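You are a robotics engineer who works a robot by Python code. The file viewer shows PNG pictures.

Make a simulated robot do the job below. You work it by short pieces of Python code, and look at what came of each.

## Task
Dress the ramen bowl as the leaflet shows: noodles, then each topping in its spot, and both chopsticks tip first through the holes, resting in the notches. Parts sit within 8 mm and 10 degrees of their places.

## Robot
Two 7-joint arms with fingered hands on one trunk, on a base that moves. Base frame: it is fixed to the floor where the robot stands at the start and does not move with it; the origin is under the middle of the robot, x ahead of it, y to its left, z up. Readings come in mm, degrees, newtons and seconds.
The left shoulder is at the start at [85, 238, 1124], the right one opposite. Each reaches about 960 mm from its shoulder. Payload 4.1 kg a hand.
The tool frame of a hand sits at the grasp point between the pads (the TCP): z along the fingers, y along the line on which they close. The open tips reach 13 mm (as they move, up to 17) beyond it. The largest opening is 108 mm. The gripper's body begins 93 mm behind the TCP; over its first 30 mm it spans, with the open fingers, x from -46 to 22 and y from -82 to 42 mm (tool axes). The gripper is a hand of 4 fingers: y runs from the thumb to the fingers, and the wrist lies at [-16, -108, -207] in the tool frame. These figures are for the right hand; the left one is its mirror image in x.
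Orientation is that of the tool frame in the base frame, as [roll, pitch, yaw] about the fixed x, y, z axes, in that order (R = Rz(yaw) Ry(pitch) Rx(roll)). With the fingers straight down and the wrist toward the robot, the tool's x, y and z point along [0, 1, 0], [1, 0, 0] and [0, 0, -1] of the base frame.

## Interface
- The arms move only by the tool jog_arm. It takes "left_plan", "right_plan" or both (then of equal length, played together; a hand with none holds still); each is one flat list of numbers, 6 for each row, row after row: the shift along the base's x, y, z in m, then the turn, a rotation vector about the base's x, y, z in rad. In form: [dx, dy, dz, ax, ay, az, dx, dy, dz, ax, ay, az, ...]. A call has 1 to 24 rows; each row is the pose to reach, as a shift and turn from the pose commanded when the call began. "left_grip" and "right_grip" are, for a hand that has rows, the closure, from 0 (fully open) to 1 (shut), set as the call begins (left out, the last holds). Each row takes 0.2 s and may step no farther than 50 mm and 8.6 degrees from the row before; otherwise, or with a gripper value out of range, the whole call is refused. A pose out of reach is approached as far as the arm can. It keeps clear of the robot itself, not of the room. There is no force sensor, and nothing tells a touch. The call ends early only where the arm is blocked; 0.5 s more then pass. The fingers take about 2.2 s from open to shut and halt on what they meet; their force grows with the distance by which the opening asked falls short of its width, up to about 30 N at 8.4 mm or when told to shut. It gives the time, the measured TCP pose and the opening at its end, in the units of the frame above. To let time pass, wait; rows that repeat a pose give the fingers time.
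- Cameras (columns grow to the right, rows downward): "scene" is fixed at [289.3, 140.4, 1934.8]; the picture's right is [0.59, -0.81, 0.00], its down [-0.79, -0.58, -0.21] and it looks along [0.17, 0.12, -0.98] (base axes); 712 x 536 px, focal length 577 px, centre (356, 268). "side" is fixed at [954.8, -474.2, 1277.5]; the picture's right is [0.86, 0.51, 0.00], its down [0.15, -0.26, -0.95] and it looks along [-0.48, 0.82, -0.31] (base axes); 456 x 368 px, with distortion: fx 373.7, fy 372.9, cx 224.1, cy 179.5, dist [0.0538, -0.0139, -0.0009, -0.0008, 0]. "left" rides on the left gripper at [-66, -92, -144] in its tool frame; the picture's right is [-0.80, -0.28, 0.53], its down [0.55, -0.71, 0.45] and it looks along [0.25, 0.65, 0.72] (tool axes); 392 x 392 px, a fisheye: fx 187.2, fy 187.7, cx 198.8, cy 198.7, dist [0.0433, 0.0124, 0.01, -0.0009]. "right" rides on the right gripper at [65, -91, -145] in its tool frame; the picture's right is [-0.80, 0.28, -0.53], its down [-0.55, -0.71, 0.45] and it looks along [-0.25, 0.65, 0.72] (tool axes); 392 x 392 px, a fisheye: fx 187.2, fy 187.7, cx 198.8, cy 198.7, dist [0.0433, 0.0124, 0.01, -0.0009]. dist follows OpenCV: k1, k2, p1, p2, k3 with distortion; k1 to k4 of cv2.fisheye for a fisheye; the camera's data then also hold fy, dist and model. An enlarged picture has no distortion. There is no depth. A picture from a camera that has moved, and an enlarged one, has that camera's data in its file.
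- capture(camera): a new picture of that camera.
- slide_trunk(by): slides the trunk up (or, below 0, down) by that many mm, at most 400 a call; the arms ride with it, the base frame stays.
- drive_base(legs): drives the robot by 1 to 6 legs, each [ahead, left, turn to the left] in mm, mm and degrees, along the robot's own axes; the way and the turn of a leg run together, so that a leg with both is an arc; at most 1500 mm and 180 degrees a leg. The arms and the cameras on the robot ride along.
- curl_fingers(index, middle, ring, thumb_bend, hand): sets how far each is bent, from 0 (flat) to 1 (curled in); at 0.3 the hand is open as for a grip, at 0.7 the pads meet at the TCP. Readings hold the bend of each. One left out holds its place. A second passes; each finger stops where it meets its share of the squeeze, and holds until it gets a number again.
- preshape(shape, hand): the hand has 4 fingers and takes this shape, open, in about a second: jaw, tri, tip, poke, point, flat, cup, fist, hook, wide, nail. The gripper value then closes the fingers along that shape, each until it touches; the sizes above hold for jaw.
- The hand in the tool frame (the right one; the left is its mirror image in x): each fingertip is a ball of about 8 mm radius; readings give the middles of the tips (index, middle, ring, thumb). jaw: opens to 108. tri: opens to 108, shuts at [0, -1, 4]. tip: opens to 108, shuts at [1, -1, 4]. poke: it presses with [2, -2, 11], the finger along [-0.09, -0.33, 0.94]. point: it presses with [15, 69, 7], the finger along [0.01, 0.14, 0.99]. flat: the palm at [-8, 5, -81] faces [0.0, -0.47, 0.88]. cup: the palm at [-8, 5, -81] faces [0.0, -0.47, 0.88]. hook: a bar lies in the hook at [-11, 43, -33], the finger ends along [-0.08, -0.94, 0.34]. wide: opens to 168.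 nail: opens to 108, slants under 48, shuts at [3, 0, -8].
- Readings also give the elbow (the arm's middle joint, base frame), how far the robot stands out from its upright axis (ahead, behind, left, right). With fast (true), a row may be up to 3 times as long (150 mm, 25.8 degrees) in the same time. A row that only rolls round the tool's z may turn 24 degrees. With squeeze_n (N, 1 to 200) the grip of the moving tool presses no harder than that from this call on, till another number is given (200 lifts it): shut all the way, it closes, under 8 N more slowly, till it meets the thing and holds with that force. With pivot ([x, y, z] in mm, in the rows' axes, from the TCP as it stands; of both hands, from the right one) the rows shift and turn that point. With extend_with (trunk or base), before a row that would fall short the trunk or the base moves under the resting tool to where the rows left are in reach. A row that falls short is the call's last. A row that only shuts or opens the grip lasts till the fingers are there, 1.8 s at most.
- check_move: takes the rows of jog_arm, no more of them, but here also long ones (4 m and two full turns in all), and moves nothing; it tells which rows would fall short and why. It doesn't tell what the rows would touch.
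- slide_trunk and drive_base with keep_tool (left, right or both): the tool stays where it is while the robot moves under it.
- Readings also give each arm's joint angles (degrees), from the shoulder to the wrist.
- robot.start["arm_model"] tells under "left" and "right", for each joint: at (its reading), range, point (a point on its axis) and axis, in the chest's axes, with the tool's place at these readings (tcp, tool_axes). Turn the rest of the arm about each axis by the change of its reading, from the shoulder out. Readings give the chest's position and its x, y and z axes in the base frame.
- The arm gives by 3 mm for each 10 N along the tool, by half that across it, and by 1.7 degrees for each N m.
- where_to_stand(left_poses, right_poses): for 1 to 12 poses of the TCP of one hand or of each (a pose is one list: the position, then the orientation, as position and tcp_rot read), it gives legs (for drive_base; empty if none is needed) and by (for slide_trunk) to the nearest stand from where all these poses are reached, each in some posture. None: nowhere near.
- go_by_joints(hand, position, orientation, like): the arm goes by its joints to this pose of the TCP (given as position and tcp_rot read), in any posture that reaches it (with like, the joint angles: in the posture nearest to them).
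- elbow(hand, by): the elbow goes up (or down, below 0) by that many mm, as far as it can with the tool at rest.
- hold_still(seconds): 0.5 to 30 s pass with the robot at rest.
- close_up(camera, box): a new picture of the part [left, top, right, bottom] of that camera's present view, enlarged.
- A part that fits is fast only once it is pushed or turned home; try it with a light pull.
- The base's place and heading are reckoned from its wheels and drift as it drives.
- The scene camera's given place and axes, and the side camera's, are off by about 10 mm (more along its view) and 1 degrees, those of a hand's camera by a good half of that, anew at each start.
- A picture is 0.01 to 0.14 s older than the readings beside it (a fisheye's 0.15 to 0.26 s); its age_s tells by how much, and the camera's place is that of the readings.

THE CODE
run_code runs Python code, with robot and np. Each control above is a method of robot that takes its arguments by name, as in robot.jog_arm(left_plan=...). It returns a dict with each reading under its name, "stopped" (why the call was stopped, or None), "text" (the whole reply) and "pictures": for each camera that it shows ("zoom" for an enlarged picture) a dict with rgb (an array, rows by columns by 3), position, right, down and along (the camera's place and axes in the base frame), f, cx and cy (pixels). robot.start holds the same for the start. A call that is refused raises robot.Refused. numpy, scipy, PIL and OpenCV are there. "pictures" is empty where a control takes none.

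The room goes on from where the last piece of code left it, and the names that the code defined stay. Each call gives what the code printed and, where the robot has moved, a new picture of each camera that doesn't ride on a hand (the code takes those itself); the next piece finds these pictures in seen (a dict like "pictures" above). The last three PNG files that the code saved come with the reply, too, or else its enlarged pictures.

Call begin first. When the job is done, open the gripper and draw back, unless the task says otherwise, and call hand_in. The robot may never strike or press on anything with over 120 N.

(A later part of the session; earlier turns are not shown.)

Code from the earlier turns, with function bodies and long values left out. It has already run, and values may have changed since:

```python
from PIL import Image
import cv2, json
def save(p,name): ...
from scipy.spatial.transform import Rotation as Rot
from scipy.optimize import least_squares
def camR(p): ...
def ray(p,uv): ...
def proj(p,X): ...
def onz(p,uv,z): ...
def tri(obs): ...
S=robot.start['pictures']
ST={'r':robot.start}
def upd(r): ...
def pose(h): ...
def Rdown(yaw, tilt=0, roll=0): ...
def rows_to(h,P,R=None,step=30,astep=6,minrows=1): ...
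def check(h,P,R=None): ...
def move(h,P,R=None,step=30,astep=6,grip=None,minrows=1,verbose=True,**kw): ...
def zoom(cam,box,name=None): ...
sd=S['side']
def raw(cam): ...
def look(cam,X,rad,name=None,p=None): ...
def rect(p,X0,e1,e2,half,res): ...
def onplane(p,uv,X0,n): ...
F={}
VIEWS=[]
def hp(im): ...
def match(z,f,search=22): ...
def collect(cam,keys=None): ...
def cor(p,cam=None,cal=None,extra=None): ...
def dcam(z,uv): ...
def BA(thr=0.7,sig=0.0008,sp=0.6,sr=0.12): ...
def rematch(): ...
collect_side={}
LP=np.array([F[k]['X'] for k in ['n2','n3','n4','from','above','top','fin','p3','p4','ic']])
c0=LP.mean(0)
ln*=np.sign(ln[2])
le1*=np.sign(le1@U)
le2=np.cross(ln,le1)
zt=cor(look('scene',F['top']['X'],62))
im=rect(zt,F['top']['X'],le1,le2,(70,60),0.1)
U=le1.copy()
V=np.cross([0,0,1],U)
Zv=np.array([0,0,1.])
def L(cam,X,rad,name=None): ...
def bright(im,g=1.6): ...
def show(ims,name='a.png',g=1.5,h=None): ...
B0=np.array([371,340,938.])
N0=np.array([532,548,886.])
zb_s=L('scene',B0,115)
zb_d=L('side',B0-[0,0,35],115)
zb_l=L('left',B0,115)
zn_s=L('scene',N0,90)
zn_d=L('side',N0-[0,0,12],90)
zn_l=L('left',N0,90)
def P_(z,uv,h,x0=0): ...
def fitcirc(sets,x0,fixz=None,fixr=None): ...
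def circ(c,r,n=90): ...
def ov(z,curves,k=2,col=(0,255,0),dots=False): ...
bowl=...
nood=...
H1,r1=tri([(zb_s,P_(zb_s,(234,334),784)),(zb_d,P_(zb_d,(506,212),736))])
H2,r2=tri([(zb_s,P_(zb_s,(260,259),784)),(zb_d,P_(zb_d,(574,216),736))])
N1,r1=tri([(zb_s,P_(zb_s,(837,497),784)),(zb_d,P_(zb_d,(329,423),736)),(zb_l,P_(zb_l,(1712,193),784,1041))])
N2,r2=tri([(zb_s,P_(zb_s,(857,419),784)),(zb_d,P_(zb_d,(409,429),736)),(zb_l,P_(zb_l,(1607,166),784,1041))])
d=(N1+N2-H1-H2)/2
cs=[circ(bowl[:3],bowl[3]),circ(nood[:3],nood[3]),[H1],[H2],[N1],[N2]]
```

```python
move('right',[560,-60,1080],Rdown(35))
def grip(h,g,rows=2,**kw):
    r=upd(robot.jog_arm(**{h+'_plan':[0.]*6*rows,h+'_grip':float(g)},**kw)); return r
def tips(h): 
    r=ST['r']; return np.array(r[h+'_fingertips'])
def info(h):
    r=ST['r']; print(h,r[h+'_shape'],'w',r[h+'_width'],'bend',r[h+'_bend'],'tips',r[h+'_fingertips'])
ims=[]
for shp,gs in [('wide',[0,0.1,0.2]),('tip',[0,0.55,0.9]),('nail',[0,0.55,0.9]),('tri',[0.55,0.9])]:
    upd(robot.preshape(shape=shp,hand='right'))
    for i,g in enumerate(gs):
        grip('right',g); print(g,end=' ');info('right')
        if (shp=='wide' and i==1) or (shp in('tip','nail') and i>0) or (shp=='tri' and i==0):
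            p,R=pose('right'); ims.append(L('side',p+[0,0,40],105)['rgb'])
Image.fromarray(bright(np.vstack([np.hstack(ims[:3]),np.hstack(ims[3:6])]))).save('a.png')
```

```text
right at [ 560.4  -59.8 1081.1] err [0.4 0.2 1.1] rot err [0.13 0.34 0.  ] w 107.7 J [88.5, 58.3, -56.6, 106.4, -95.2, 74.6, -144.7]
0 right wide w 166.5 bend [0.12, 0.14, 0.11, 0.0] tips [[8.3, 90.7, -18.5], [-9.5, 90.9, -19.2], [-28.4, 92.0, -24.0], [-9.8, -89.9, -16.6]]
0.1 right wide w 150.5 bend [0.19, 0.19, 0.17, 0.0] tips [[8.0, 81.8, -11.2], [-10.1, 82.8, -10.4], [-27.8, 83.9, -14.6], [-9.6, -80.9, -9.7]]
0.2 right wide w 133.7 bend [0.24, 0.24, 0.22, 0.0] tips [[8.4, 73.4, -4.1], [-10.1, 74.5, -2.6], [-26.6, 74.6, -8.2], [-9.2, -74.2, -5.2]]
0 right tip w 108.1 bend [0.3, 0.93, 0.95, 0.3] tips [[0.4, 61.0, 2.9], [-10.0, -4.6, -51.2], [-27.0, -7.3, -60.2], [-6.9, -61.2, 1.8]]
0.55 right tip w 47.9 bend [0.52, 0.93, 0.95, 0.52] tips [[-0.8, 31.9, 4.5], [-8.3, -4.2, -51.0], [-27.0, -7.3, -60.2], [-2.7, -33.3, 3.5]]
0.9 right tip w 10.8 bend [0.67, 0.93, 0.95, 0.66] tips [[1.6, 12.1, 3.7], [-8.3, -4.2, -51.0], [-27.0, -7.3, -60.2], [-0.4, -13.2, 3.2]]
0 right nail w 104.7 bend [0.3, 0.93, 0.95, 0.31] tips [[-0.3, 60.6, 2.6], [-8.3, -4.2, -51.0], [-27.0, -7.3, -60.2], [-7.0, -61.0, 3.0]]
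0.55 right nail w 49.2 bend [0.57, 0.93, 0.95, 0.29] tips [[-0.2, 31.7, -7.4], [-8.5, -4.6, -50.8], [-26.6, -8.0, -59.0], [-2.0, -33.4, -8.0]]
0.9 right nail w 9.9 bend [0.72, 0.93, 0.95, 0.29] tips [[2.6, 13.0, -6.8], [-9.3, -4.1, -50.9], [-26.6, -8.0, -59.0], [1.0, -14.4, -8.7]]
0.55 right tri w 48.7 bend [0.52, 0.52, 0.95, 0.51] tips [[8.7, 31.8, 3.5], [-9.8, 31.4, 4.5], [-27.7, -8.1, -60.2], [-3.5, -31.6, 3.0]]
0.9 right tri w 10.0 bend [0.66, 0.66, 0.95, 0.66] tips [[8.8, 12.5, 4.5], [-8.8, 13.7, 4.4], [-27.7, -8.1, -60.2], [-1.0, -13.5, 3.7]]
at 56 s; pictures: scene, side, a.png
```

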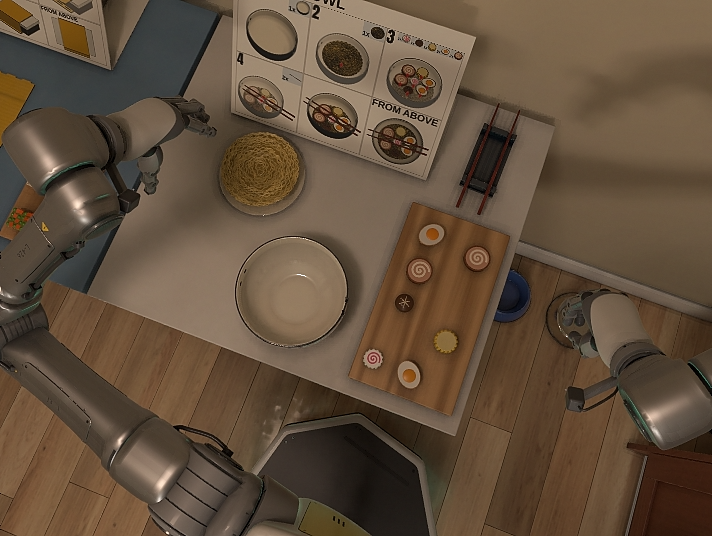

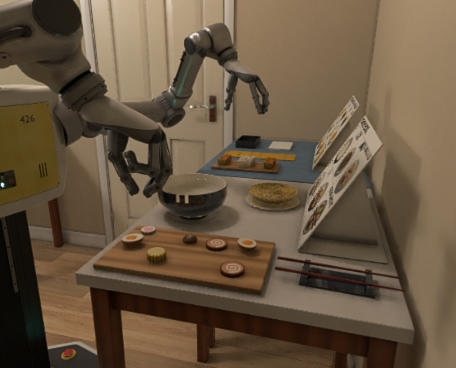

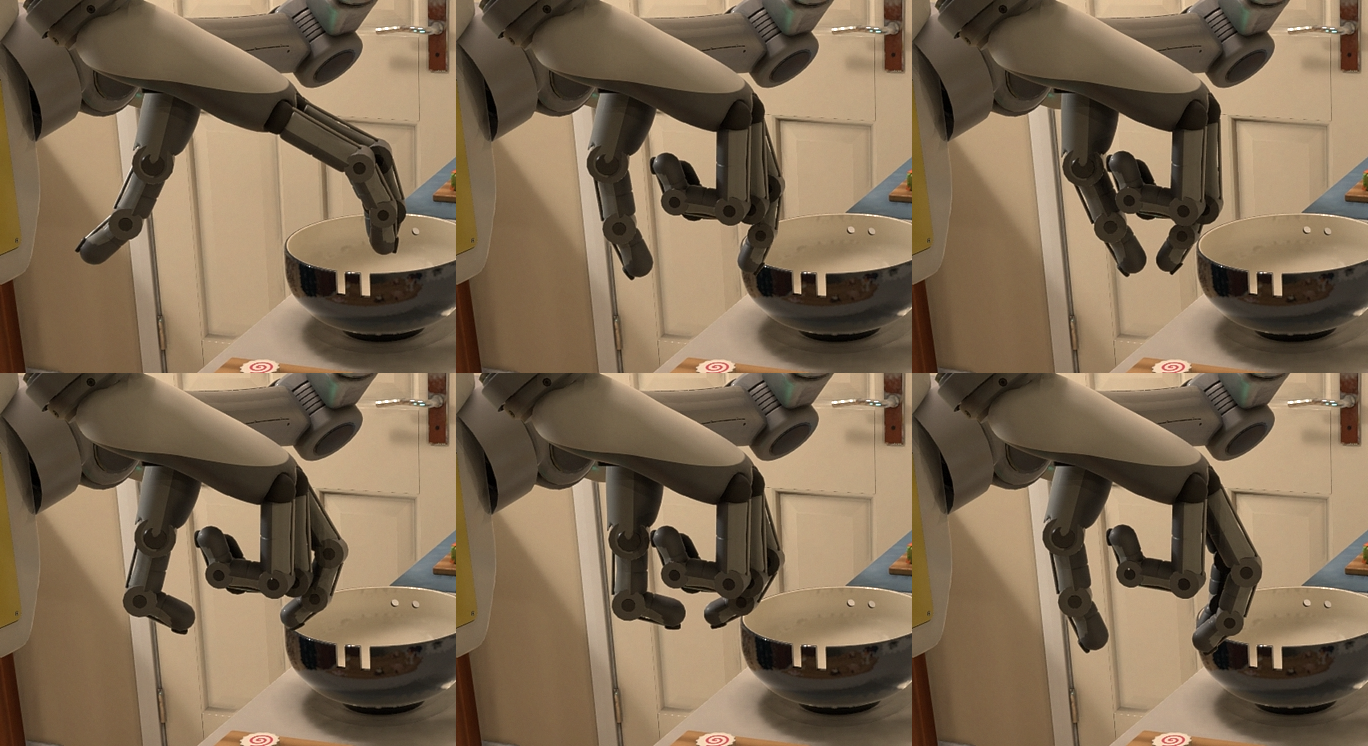

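```python
move('right',[620,-90,1130],Rdown(35))
upd(robot.preshape(shape='wide',hand='right'))
ims=[]
def snap():
    p,R=pose('right'); z=L('side',p+R.apply([0,15,-45]),125)
    ims.append(rect(z,p+R.apply([-10,15,-55]),R.apply([0,1,0]),R.apply([0,0,-1]),(125,85),0.5))
for f,t in [(0.12,0.1),(0.1,0.2),(0.05,0.3),(0.0,0.35),(0.15,0.0)]:
    upd(robot.curl_fingers(index=f,middle=f,ring=f,thumb_bend=t,hand='right')); upd(robot.hold_still(seconds=0.5)); print(f,t,end=' ');info('right'); snap()
upd(robot.preshape(shape='wide',hand='right')); grip('right',0.11); info('right'); snap()
Image.fromarray(bright(np.vstack([np.hstack(ims[:3]),np.hstack(ims[3:6])]))).save('a.png')
# bowl and nest profiles in a vertical plane facing the side camera
def vprof(z,C,half,res):
    d=np.array(C)-z['position']; d[2]=0; d/=np.linalg.norm(d); e=np.cross(d,Zv)
    return rect(z,C,e,Zv,half,res)
show([vprof(zb_d,[374.5,341.3,895],(110,55),0.2)],'b.png')
```

```text
right at [ 622.9  -89.9 1130.7] err [2.9 0.1 0.7] rot err [0.13 0.34 0.  ] w 10.2 J [90.5, 57.9, -55.0, 91.7, -90.2, 76.7, -158.8]
0.12 0.1 right fingers w 152.2 bend [0.12, 0.12, 0.12, 0.14] tips [[11.0, 89.5, -11.7], [-10.0, 94.6, -5.5], [-32.2, 90.1, -11.8], [-8.2, -76.5, -5.6]]
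0.1 0.2 right fingers w 147.6 bend [0.1, 0.1, 0.1, 0.21] tips [[11.7, 91.6, -13.9], [-9.5, 98.3, -8.1], [-31.4, 93.2, -13.3], [-8.7, -69.5, -2.5]]
0.05 0.3 right fingers w 147.1 bend [0.04, 0.05, 0.05, 0.3] tips [[11.3, 99.3, -20.8], [-11.0, 107.3, -13.0], [-34.3, 99.8, -19.7], [-6.8, -61.5, 2.3]]
0.0 0.35 right fingers w 152.1 bend [0.0, 0.0, 0.0, 0.28] tips [[12.8, 103.5, -25.7], [-11.1, 115.0, -21.4], [-34.9, 105.5, -26.4], [-6.9, -58.3, 2.4]]
0.15 0.0 right fingers w 151.7 bend [0.15, 0.15, 0.15, 0.06] tips [[9.9, 82.7, -7.2], [-10.1, 90.4, -3.2], [-31.0, 85.9, -9.2], [-10.3, -83.3, -9.2]]
right wide w 150.3 bend [0.19, 0.19, 0.17, 0.0] tips [[7.6, 82.1, -10.8], [-9.6, 83.2, -9.4], [-28.1, 83.1, -14.8], [-10.0, -82.6, -11.4]]
at 68 s; pictures: scene, side, a.png, b.png
```

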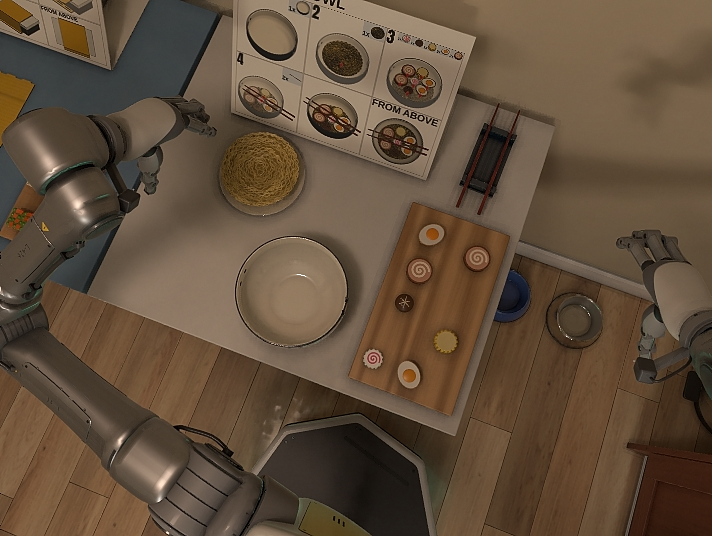

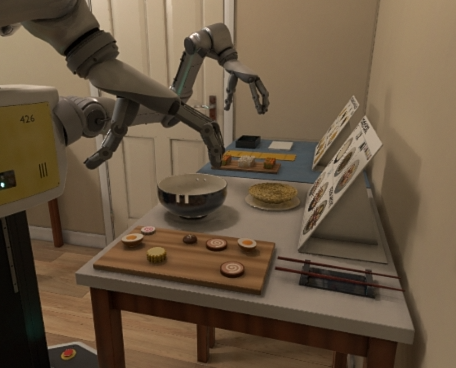

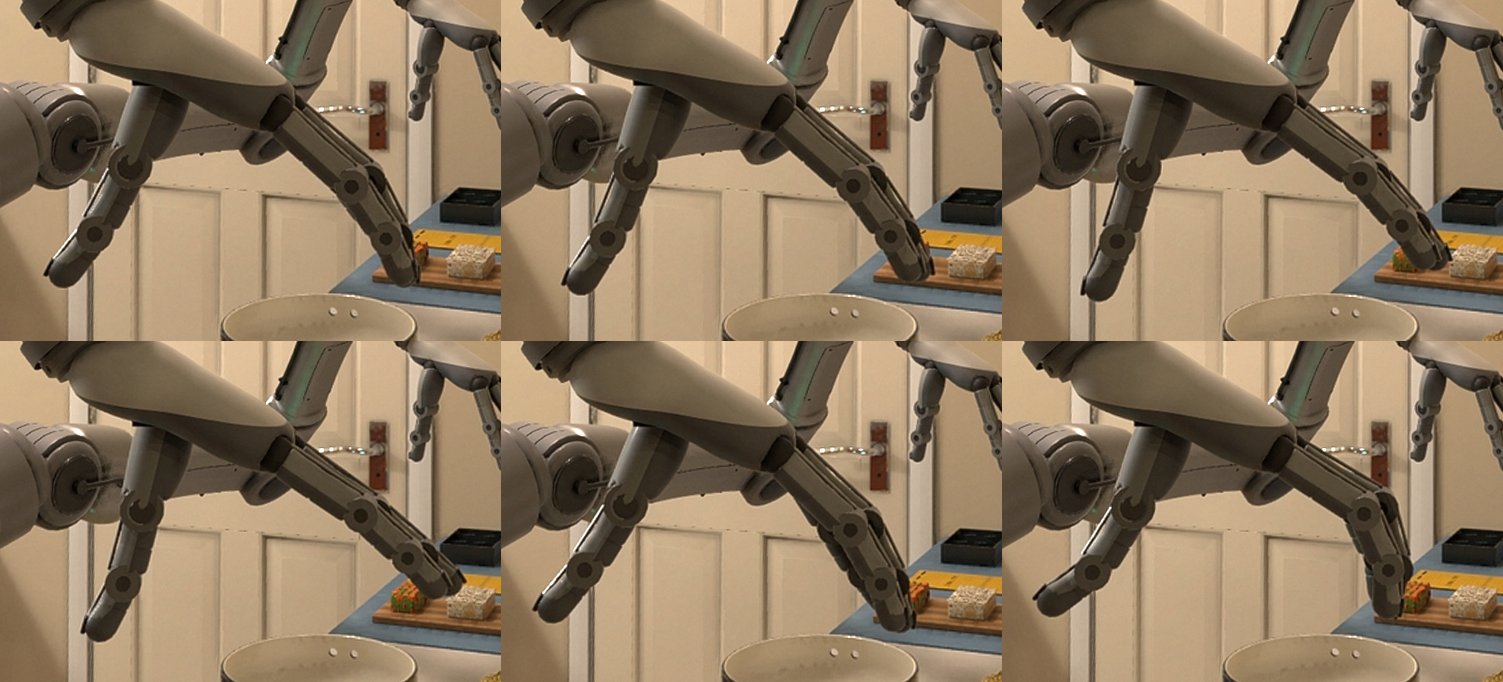

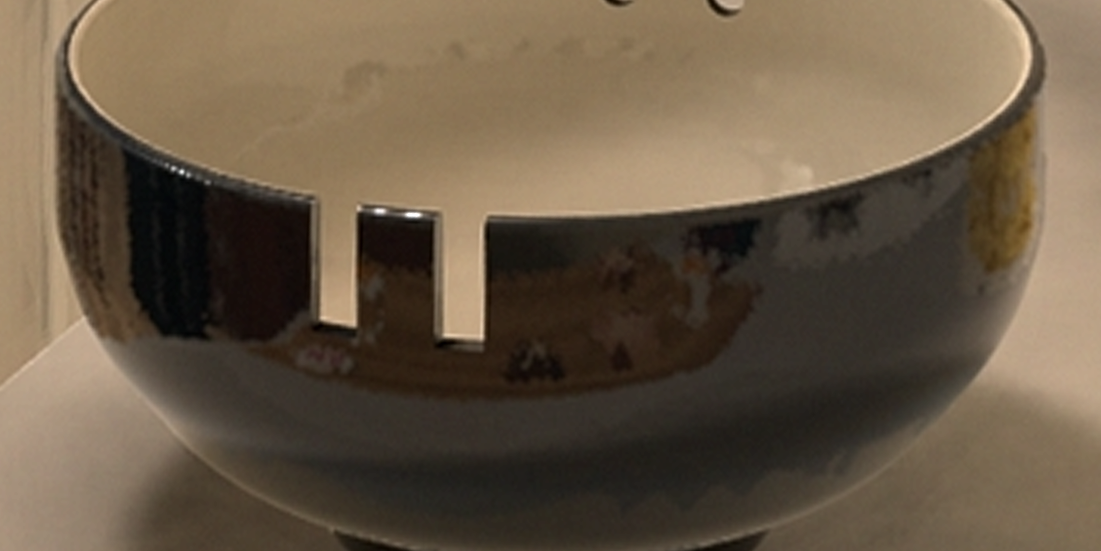

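```python
upd(robot.preshape(shape='tip',hand='right'))
move('right',[520,-200,1130],Rdown(25))
# nest top height by plane sweep between scene and left hand views
def sweep(za,zb,C,half,zs,res=0.3):
    out=[]
    for z in zs:
        a=hp(rect(za,[C[0],C[1],z],U,V,half,res)); b=hp(rect(zb,[C[0],C[1],z],U,V,half+1.2,res))
        out.append(cv2.matchTemplate(b,a,cv2.TM_CCOEFF_NORMED)[4,4])
    return zs[int(np.argmax(out))],max(out)
for off in [(0,0),(30,0),(-30,0),(0,30),(0,-30),(55,0),(-55,0),(0,55),(0,-55)]:
    print(off,sweep(zn_s,zn_l,nood[:2]+off,12,np.arange(875,900,0.5)))
def grid(im,half,res,step=10,lab=None):
    im=im.copy(); hx,hy=half
    for a in np.arange(-(hx//step)*step,hx+1,step):
        x=int(round((a+hx)/res)); cv2.line(im,(x,0),(x,6),(0,255,0),1); cv2.putText(im,str(int(a)),(x-8,18),0,0.35,(0,255,0),1)
    for b in np.arange(-(hy//step)*step,hy+1,step):
        y=int(round((hy-b)/res)); cv2.line(im,(0,y),(6,y),(0,255,0),1); cv2.putText(im,str(int(b)),(8,y+4),0,0.35,(0,255,0),1)
    return im
ims=[]
TS={}
for k in ['pork1','pork2','egg1','egg2','corn','mush','naruto']:
    z=L('scene',F[k]['X'],50); TS[k]=z
    ims.append(grid(rect(z,F[k]['X'],U,V,32,0.2),(32,32),0.2))
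ims.append(ims[0]*0)
Image.fromarray(bright(np.vstack([np.hstack(ims[:4]),np.hstack(ims[4:])]))).save('a.png')
ims=[]
for k in ['pork1','pork2','egg1','egg2','corn','mush','naruto']:
    z=L('side',F[k]['X'],45)
    ims.append(grid(vprof(z,F[k]['X'],(32,32),0.2),(32,32),0.2))
ims.append(ims[0]*0)
Image.fromarray(bright(np.vstack([np.hstack(ims[:4]),np.hstack(ims[4:])]))).save('b.png')
```

```text
right at [ 520.6 -200.7 1129.4] err [ 0.6 -0.7 -0.6] rot err [ 0.22 -0.23 -0.  ] w 99.2 J [84.2, 80.1, -49.1, 113.6, -86.2, 77.5, -147.6]
(0, 0) (np.float64(885.0), np.float32(0.54146487))
(30, 0) (np.float64(883.5), np.float32(0.704709))
(-30, 0) (np.float64(883.0), np.float32(0.6634815))
(0, 30) (np.float64(886.0), np.float32(0.56732637))
(0, -30) (np.float64(886.0), np.float32(0.64522433))
(55, 0) (np.float64(883.5), np.float32(0.7623509))
(-55, 0) (np.float64(881.5), np.float32(0.37990814))
(0, 55) (np.float64(885.5), np.float32(0.7054589))
(0, -55) (np.float64(886.5), np.float32(0.70149106))
at 78 s; pictures: scene, side, a.png, b.png
```

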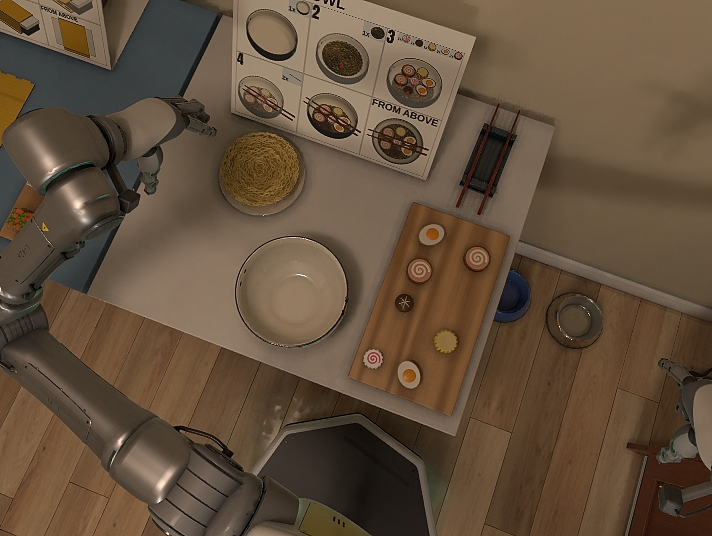

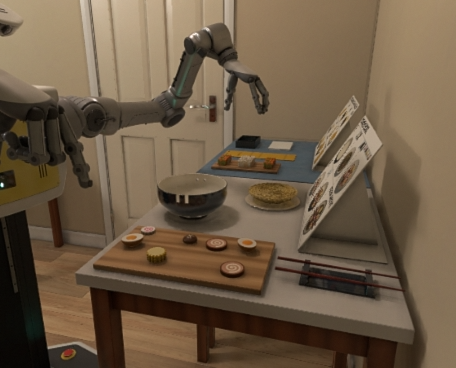

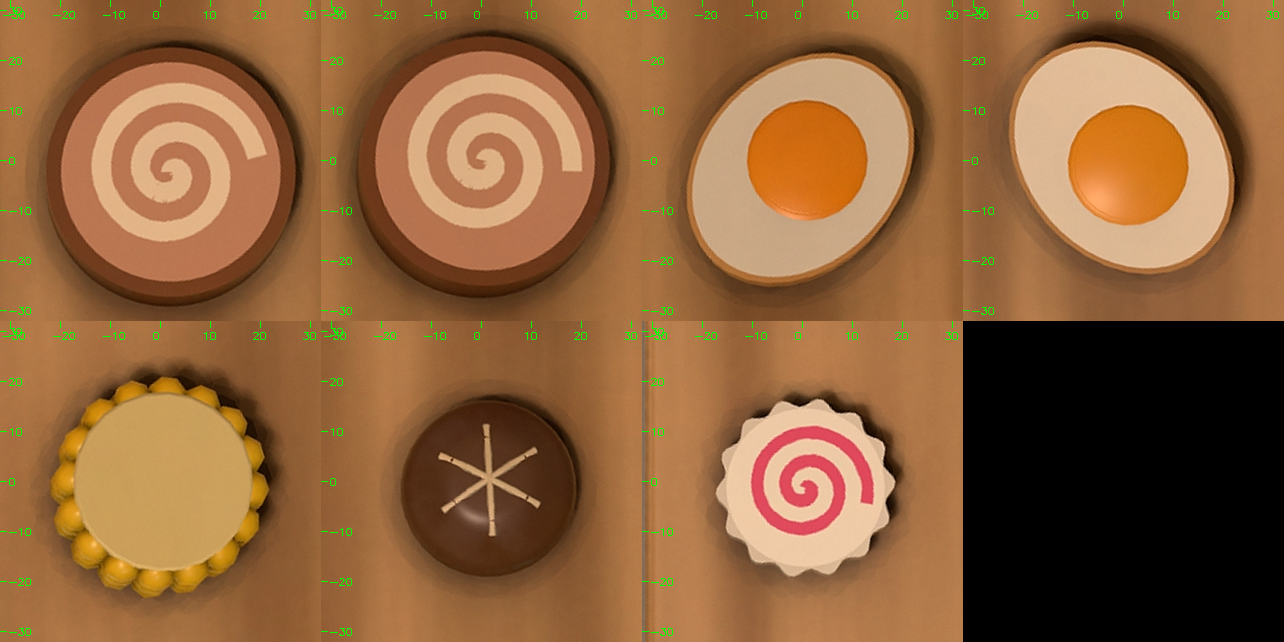

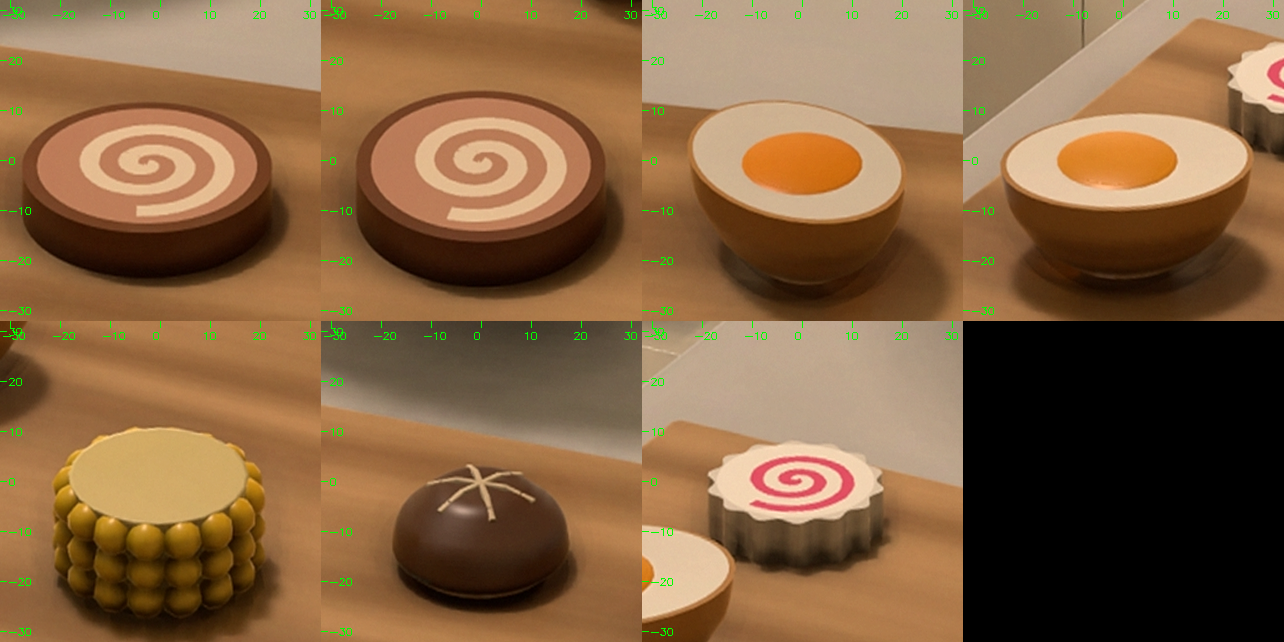

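```python
AM=robot.start['arm_model']
def rodr(a,t):
    K=np.array([[0,-a[2],a[1]],[a[2],0,-a[0]],[-a[1],a[0],0]]); return np.eye(3)+np.sin(t)*K+(1-np.cos(t))*K@K
def FK(h,q,dz=0,full=False):
    m=AM[h]; R=np.eye(3);t=np.zeros(3);P=[];A=[]
    for i in range(7):
        a=np.array(m['axis'][i]);a=a/np.linalg.norm(a);p=np.array(m['point'][i])
        P.append(R@p+t);A.append(R@a)
        Ri=rodr(a,np.radians(q[i]-m['at'][i])); t=t+R@(p-Ri@p); R=R@Ri
    C=np.array(ST['r']['chest axes']).T; c=np.array(ST['r']['chest position'])+[0,0,dz]
    pos=C@(R@np.array(m['tcp'])+t)+c; Rt=C@R@np.array(m['tool_axes']).T
    if full: return pos,Rt,np.array(P)@C.T+c,np.array(A)@C.T
    return pos,Rt
for h in('left','right'): print(FK(h,ST['r'][h+'_joint angles'])[0]-pose(h)[0])
def IK(h,P,R,q0,dz=0,it=60,margin=4):
    lo,hi=np.array(AM[h]['range']).T; lo=lo+margin;hi=hi-margin; q=np.clip(np.array(q0,float),lo,hi); Rm=R.as_matrix(); mid=(lo+hi)/2
    for k in range(it):
        p,Rt,Pj,Aj=FK(h,q,dz,True)
        e=np.r_[(np.array(P)-p)/300,Rot.from_matrix(Rm@Rt.T).as_rotvec()]
        if np.linalg.norm(e)<1e-3 and k>8: break
        J=np.vstack([np.cross(Aj,p-Pj).T/300,Aj.T]); w=np.ones(7)
        for _ in range(3):
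            Jw=J*w; Ji=Jw.T@np.linalg.inv(Jw@Jw.T+1e-3*np.eye(6)); g=-((q-mid)/(hi-mid))**7*0.15*(k<it-12)
            dq=w*(Ji@e+(np.eye(7)-Ji@Jw)@(g*w)); qn=q+np.degrees(dq)*min(1,0.4/max(1e-9,abs(dq).max()))
            bad=(qn<lo)|(qn>hi)
            if not (bad&(w>0)).any(): break
            w[bad]=0
        q=np.clip(qn,lo,hi)
    return q,np.linalg.norm(e)<5e-3
def yawrange(h,P,dz=0,y0=None,q0=None,tilt=0):
    y0=y0 if y0 is not None else (30 if h=='right' else -30)
    q0=q0 if q0 is not None else ST['r'][h+'_joint angles']
    q,ok=IK(h,P,Rdown(y0,tilt),q0,dz,150)
    if not ok: return None
    out=[]
    for s in(-1,1):
        y=y0;qq=q
        while abs(y-y0)<250:
            qn,ok=IK(h,P,Rdown(y+s*10,tilt),qq,dz)
            if not ok: break
            y+=s*10;qq=qn
        out.append(y)
    return out
for dz in(0,150,300):
    for h in('left','right'):
        print(dz,h,{n:yawrange(h,P,dz) for n,P in dict(nest=[534,545,880],bowl=[374,341,900],bowlhi=[374,341,990],pork2=[634,108,872],egg2=[380,90,880],chop=[740,160,880],butt=[415,225,925]).items()})
```

```text
[-3.43 -2.95  2.05]
[-3.45 -1.86 -0.22]
0 left {'nest': [-190, 130], 'bowl': None, 'bowlhi': None, 'pork2': None, 'egg2': None, 'chop': [-120, 130], 'butt': None}
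0 right {'nest': None, 'bowl': [-10, 80], 'bowlhi': [-30, 80], 'pork2': [-100, 50], 'egg2': [-220, 80], 'chop': [-40, 30], 'butt': [-220, 80]}
150 left {'nest': [-180, 130], 'bowl': None, 'bowlhi': [-130, -20], 'pork2': None, 'egg2': None, 'chop': [-110, 110], 'butt': None}
150 right {'nest': None, 'bowl': [20, 80], 'bowlhi': [0, 80], 'pork2': [-80, 50], 'egg2': [-220, 190], 'chop': [-20, 30], 'butt': [-80, 80]}
300 left {'nest': [-110, 180], 'bowl': [-280, 120], 'bowlhi': [-260, 100], 'pork2': None, 'egg2': None, 'chop': [-70, 80], 'butt': None}
300 right {'nest': None, 'bowl': None, 'bowlhi': [20, 80], 'pork2': [-50, 40], 'egg2': [-220, 30], 'chop': None, 'butt': [-40, 130]}
at 78 s; pictures: none, as the robot has not moved
```

```python
r=upd(robot.slide_trunk(by=260)); print(r['left_position'],r['right_position'],r['chest position'])
def track(h,path,q0=None,dz=0):
    q=np.array(q0 if q0 is not None else ST['r'][h+'_joint angles']); p0,R0=FK(h,q,dz); R0=Rot.from_matrix(R0)
    for P,R in path:
        w=(R*R0.inv()).as_rotvec(); n=int(max(2,np.linalg.norm(np.array(P)-p0)/40,np.degrees(np.linalg.norm(w))/8))
        for i in range(1,n+1): q,ok=IK(h,p0+(np.array(P)-p0)*i/n,Rot.from_rotvec(w*i/n)*R0,q,dz)
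        p0,R0=np.array(P,float),R; print(np.round(P),ok,np.round(q),'elbow',np.round(FK(h,q,dz,True)[2][3]))
    return q
for y in(60,20,-30):
    print(y); track('left',[([520,530,1000],Rdown(y,5)),([530,540,875],Rdown(y,5)),([530,540,985],Rdown(y,5)),([370,335,985],Rdown(y,5)),([370,335,895],Rdown(y,5))])
print(check('left',[520,530,1000],Rdown(60,5)))
```

```text
[418.4, 558.1, 1390.0] [522.0, -201.7, 1386.6] [4.5, 1.9, 1379.2]
60
[ 520  530 1000] True [ 14.  74. -37. 115.  35. -83. 105.] elbow [ 154.  599. 1272.]
[530 540 875] True [ 14.  63. -45.  98.  24. -72. 104.] elbow [ 164.  567. 1201.]
[530 540 985] True [ 16.  74. -39. 111.  34. -80. 104.] elbow [ 161.  597. 1268.]
[370 335 985] True [  -8.   -4.   -6.  135.  -35. -108.   45.] elbow [ 52. 208. 997.]
[370 335 895] True [-16.  -3.  -8. 124. -32. -92.  55.] elbow [  -2.  213. 1003.]
20
[ 520  530 1000] True [  0.  72. -19. 114.  38. -62.  58.] elbow [ 101.  600. 1250.]
[530 540 875] True [  3.  60. -27.  97.  29. -51.  54.] elbow [ 112.  563. 1176.]
[530 540 985] True [  2.  71. -22. 110.  38. -59.  57.] elbow [ 109.  597. 1245.]
[370 335 985] False [ -2. -18.  15. 138. -17. -99. -10.] elbow [  88.  127. 1013.]
[370 335 895] True [-19.  -2.  -1. 130.  -9. -81.  13.] elbow [ -27.  225. 1007.]
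-30
[ 520  530 1000] True [  2.  72. -11. 105.  78. -55. -15.] elbow [ 109.  601. 1255.]
[530 540 875] True [  6.  60. -19.  89.  74. -49. -26.] elbow [ 132.  566. 1186.]
[530 540 985] True [  4.  70. -13. 101.  78. -55. -18.] elbow [ 119.  597. 1246.]
[370 335 985] True [ 26.  94. -82. 139.   4. -32.  69.] elbow [ 135.  619. 1392.]
[370 335 895] True [ 20.  83. -82. 126.  -6. -29.  73.] elbow [ 144.  612. 1315.]
every row is in reach
left fingertips at the last pose, as now bent (base frame): [[559.0, 577.0, 992.0], [543.0, 588.0, 992.0], [527.0, 597.0, 996.0], [484.0, 480.0, 1004.0]]
at 85 s; pictures: scene, side
```

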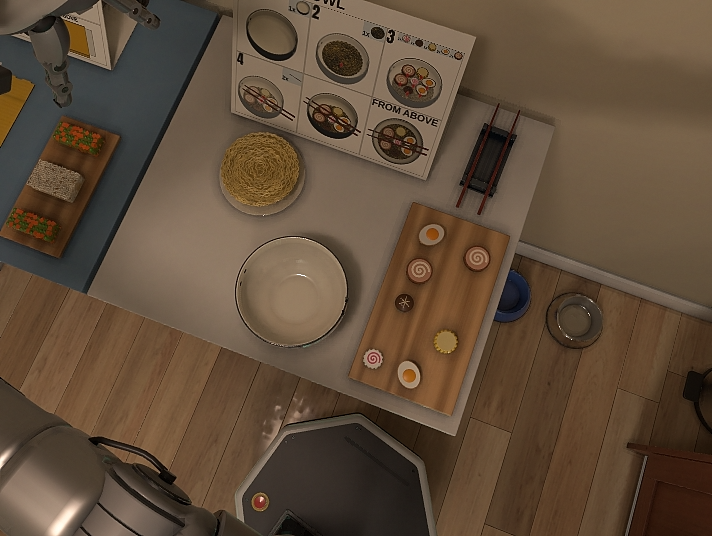

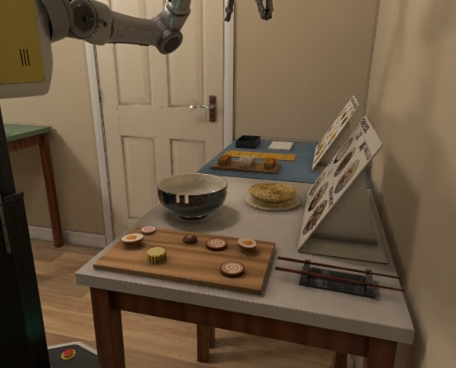

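```python
def checkpath(h,path,short=True):
    p0,R0=pose(h); plan=[]
    for P,R in path: plan+=list(np.r_[(np.array(P)-p0)/1000,(R*R0.inv()).as_rotvec()])
    t=robot.check_move(**{h+'_plan':[float(x) for x in plan]})['text']
    return t.split('\n')[0][:330] if short else t
for y in(90,60,20,-30,-60,-100):
    print(y,checkpath('left',[([480,530,1100],Rdown(y,5)),([520,530,1000],Rdown(y,5)),([530,540,875],Rdown(y,5)),([530,540,975],Rdown(y,5)),([450,440,975],Rdown(y,5)),([370,335,975],Rdown(y,5)),([370,335,895],Rdown(y,5))]))
```

```text
90 left hand would fall short: row 6 (row 6: joint 4, 6, 7 at its end (1 is at the shoulder); short by 10.0 mm and 0.0 degrees; another posture of the arm reaches the last pose; with extend_with the robot looks for a place from which the rows are in reach)
60 left hand would fall short: row 6 (row 6: joint 4, 6 at its end (1 is at the shoulder); short by 6.0 mm and 0.0 degrees; another posture of the arm reaches the last pose; with extend_with the robot looks for a place from which the rows are in reach)
20 every row is in reach
-30 every row is in reach
-60 every row is in reach
-100 every row is in reach
at 88 s; pictures: scene, side
```

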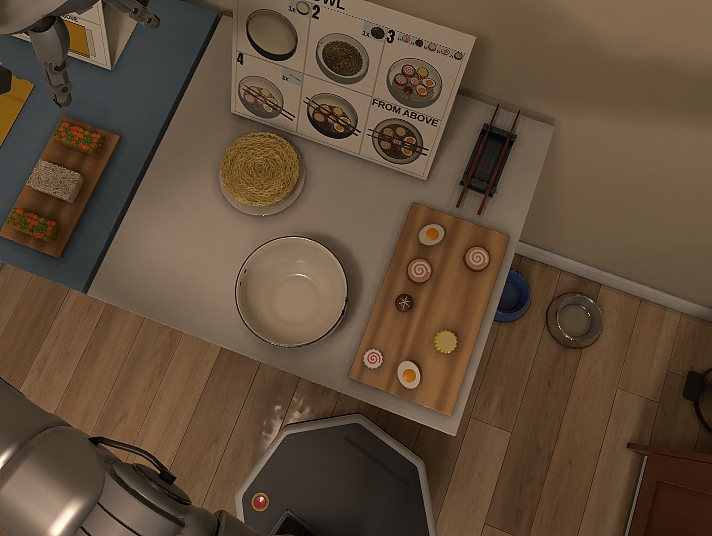

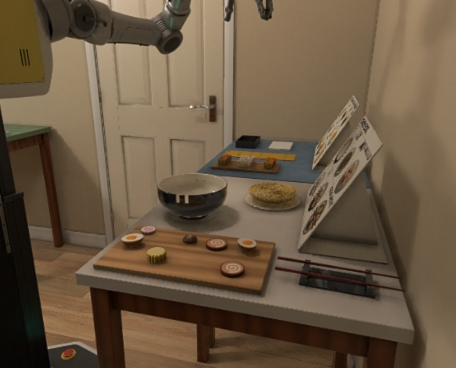

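```python
Rn=Rdown(-30,5.5)
move('left',[480,540,1150],Rn)
upd(robot.curl_fingers(index=0.0,middle=0.95,ring=0.0,thumb_bend=0.15,hand='left')); upd(robot.hold_still(seconds=0.7)); info('left')
upd(robot.curl_fingers(index=0.075,ring=0.075,thumb_bend=0.23,hand='left')); upd(robot.hold_still(seconds=0.7)); info('left')
def tipsW(h):
    p,R=pose(h); return p+R.apply(tips(h))
def circ3(T):
    A=np.c_[2*T[:,:2],np.ones(3)]; s=np.linalg.solve(A,(T[:,:2]**2).sum(1)); return s[:2],np.sqrt(s[2]+s[0]**2+s[1]**2)
T=tipsW('left')[[0,2,3]]; c,r_=circ3(T); print(T-pose('left')[0],c-pose('left')[0][:2],r_)
move('right',[420,60,1080],Rdown(55))
```

```text
left at [ 481.1  540.6 1152.9] err [1.1 0.6 2.9] rot err [-0.14 -0.04 -0.1 ] w 107.8 J [-4.5, 71.7, 19.1, 115.6, 85.3, -79.4, -11.0]
left fingers w 164.6 bend [0.0, 0.89, 0.0, 0.2] tips [[-11.8, 103.0, -24.9], [11.4, -19.1, -38.2], [35.4, 104.6, -26.2], [8.8, -73.9, -2.8]]
left fingers w 150.4 bend [0.06, 0.95, 0.07, 0.2] tips [[-11.9, 95.6, -17.0], [10.3, -12.7, -52.6], [33.1, 96.6, -16.9], [8.3, -66.5, 0.6]]
[[ 77.86 -58.66   8.14]
 [101.22 -20.18   7.79]
 [-53.23  40.34   5.52]] [20.92  2.23] 83.36974008829267
right at [ 420.3   60.3 1078.9] err [ 0.3  0.3 -1.1] rot err [-0.3   0.09  0.1 ] w 99.2 J [70.1, 36.3, -71.9, 122.9, -130.0, 66.4, -131.5]
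at 101 s; pictures: scene, side
```

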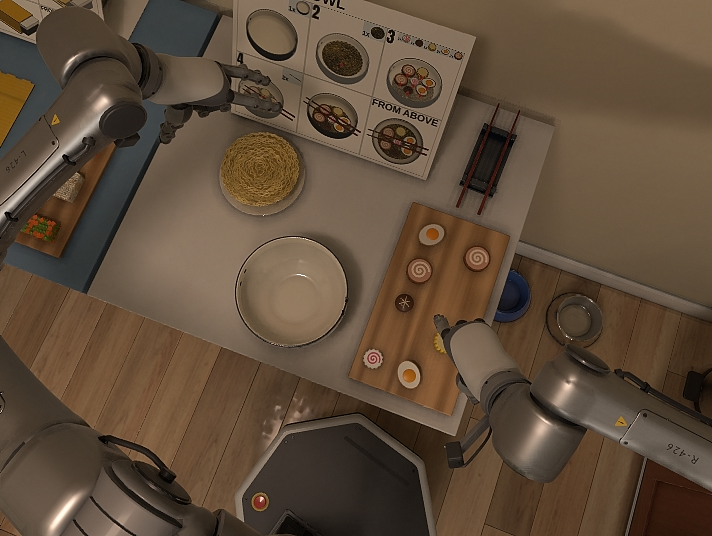

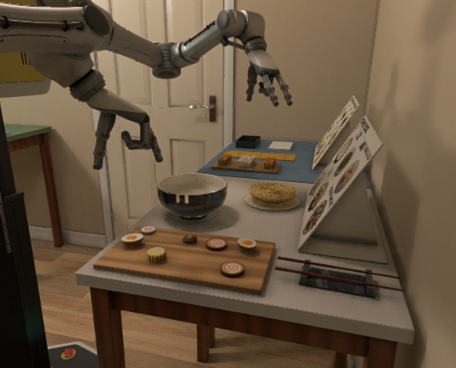

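```python
def goto(h,P,R=None,tol=0.7,n=2,**kw):
    r=move(h,P,R,verbose=False,**kw)
    for i in range(n):
        if r.get('stopped'): break
        p,Rr=pose(h)
        if np.linalg.norm(p-P)<tol and (R is None or (Rr*R.inv()).magnitude()<np.radians(0.3)): break
        r=move(h,P,R,verbose=False)
    p,Rr=pose(h); print(h,'at',p,'err',p-np.array(P),'rot err',np.degrees((Rr*R.inv()).as_rotvec()) if R is not None else '', 'w',r[h+'_width'],'J',r[h+'_joint angles'])
    return r
Rn=Rdown(-30,6.3)
upd(robot.curl_fingers(index=0.0,ring=0.0,thumb_bend=0.13,hand='left'))
PN=np.array([nood[0]-20.9,nood[1]-2.2,875.])
move('left',PN+[0,0,120],Rn); goto('left',PN+[0,0,25],Rn,step=15); upd(robot.hold_still(seconds=0.5)); info('left')
T=tipsW('left'); print(T, np.linalg.norm(T[:,:2]-nood[:2],axis=1))
N3=nood[:3]
a=L('scene',N3,120);b=L('side',N3+[0,0,20],120);c=L('right',N3+[0,0,20],120)
cs=[circ(N3,nood[3])]+[[t] for t in T]
show([ov(b,cs),ov(c,cs)],'a.png',h=740); show([ov(a,cs),ov(cor(raw('left'),'left'),cs)],'b.png',h=784)
```

```text
left at [510.3 541.9 993.1] err [-3.13 -1.41 -1.9 ] rot err [-0.05 -0.09 -0.1 ] w 166.9 J [-0.7, 60.7, 1.4, 104.6, 71.3, -68.1, -19.5]
left at [513.  543.3 900.8] err [-0.43 -0.01  0.8 ] rot err [ 0.17 -0.1  -0.3 ] w 167.0 J [0.7, 54.4, -5.0, 95.0, 66.9, -61.4, -26.5]
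left fingers w 167.0 bend [0.0, 0.95, 0.0, 0.25] tips [[-13.4, 103.8, -27.0], [10.3, -12.7, -52.6], [35.1, 104.9, -25.9], [8.6, -75.2, -3.4]]
[[597.87 478.42 915.91]
 [512.27 555.74 954.42]
 [623.18 519.81 914.87]
 [453.12 588.5  912.49]] [92.4  24.32 92.5  91.88]
at 113 s; pictures: scene, side, a.png, b.png
```

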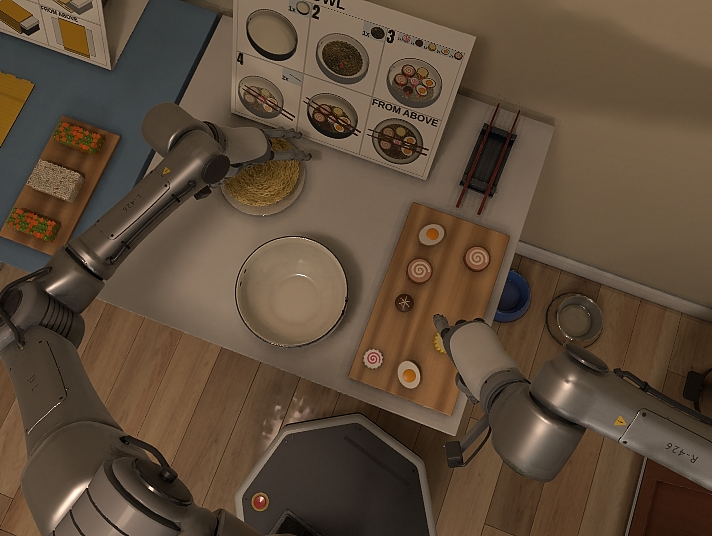

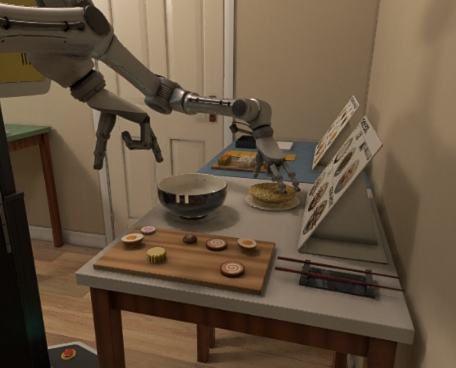

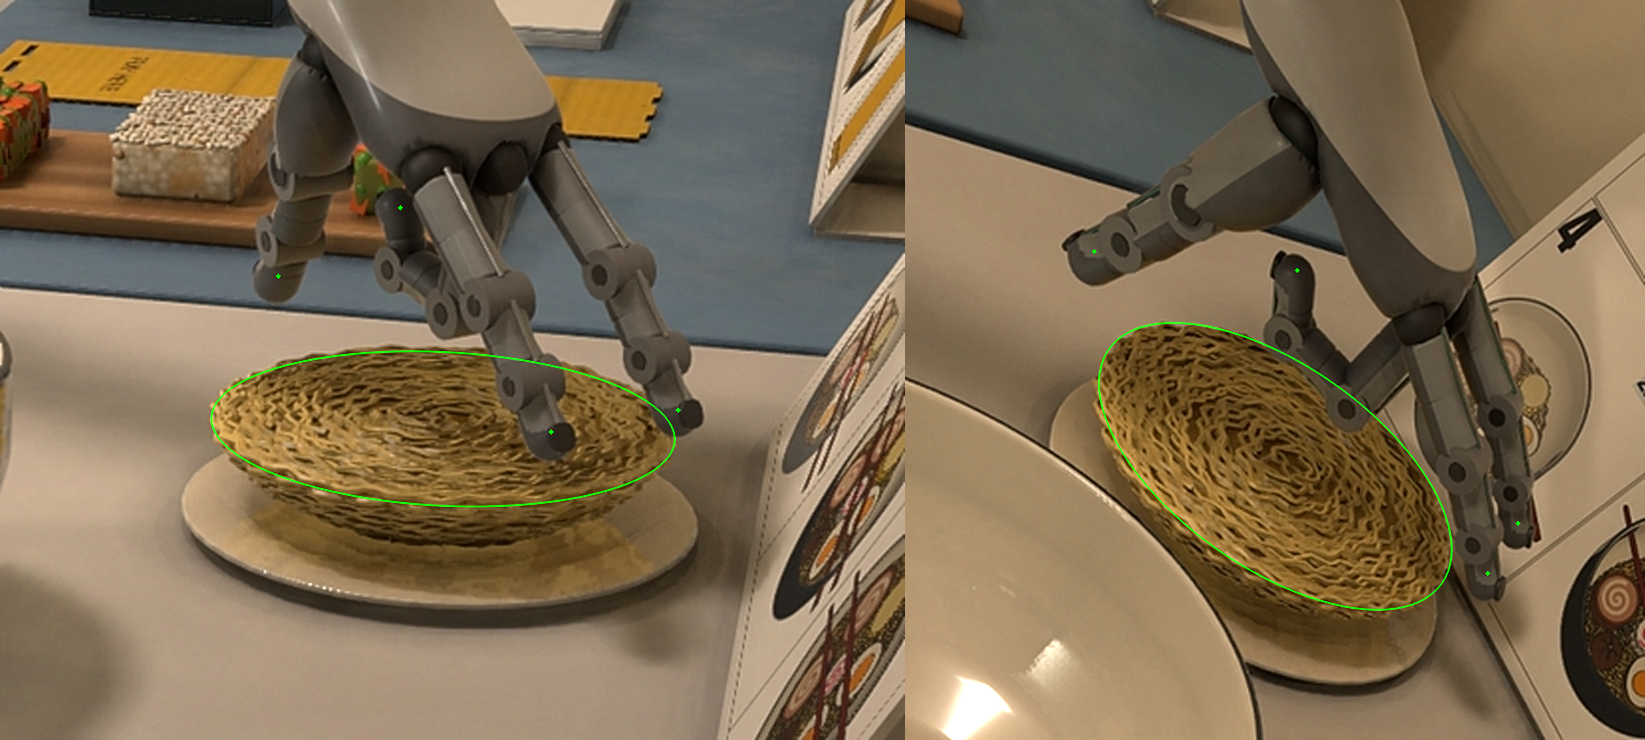

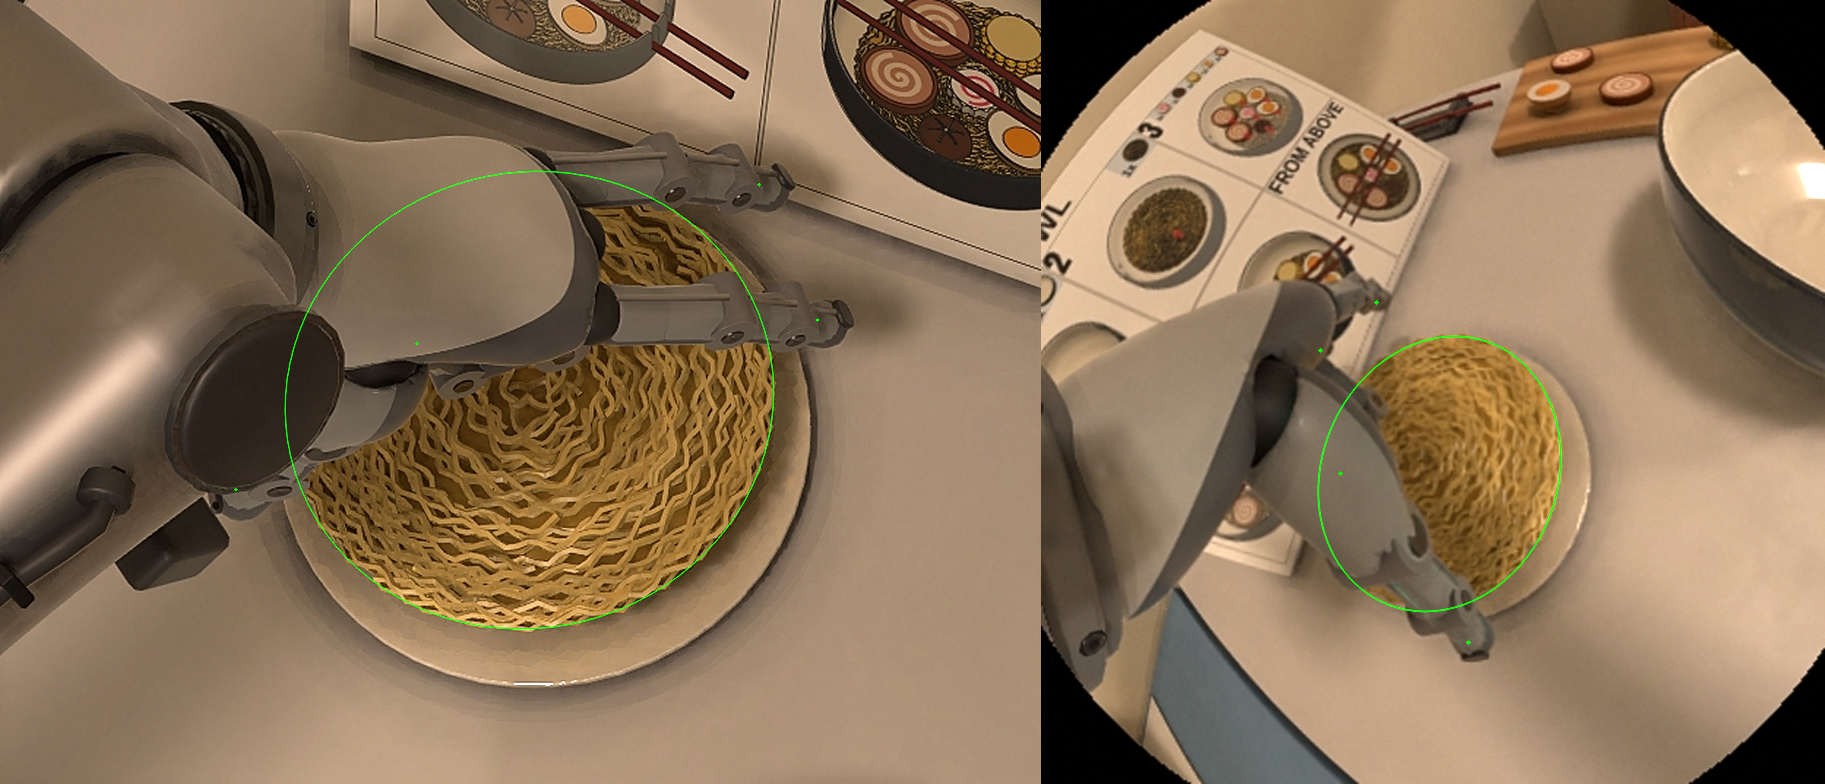

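```python
goto('left',PN,Rn,step=8)
upd(robot.jog_arm(left_plan=[0.]*6,squeeze_n=10))
upd(robot.curl_fingers(index=0.04,ring=0.04,thumb_bend=0.18,hand='left')); info('left')
upd(robot.curl_fingers(index=0.16,ring=0.16,thumb_bend=0.32,hand='left')); info('left'); upd(robot.hold_still(seconds=1)); info('left')
T=tipsW('left'); print(T, np.linalg.norm(T[:,:2]-nood[:2],axis=1),circ3(T[[0,2,3]]))
def nestviews(N3,rad=110):
    T=tipsW('left')
    a=L('scene',N3,rad);b=L('side',N3+[0,0,10],rad);c=L('right',N3+[0,0,10],rad)
    cs=[circ(N3,nood[3])]+[[t] for t in T]
    show([ov(b,cs),ov(c,cs)],'a.png',h=740); show([ov(a,cs),ov(cor(raw('left'),'left'),cs)],'b.png',h=784)
nestviews(N3)
```

```text
left at [512.9 544.  876.4] err [-0.53  0.69  1.4 ] rot err [ 0.06 -0.5   0.2 ] w 167.0 J [0.9, 52.5, -6.0, 91.9, 66.4, -58.9, -28.6]
left fingers w 157.8 bend [0.04, 0.95, 0.04, 0.23] tips [[-11.7, 98.6, -20.7], [10.3, -12.7, -52.6], [33.7, 100.9, -21.6], [8.7, -70.7, -1.8]]
left fingers w 151.4 bend [0.05, 0.95, 0.06, 0.05] tips [[-12.1, 97.5, -19.8], [10.3, -12.7, -52.6], [31.5, 99.1, -18.7], [7.9, -65.2, 0.2]]
left fingers w 151.3 bend [0.04, 0.95, 0.06, 0.04] tips [[-12.3, 99.0, -20.2], [10.3, -12.7, -52.6], [32.1, 98.0, -19.1], [7.9, -65.2, 0.2]]
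[[593.32 481.69 886.37]
 [510.8  554.69 929.93]
 [614.36 520.81 885.45]
 [459.65 581.2  882.7 ]] [86.91 25.26 83.76 82.77] (array([532.55, 539.59]), np.float64(83.94198569026297))
at 124 s; pictures: scene, side, a.png, b.png
```

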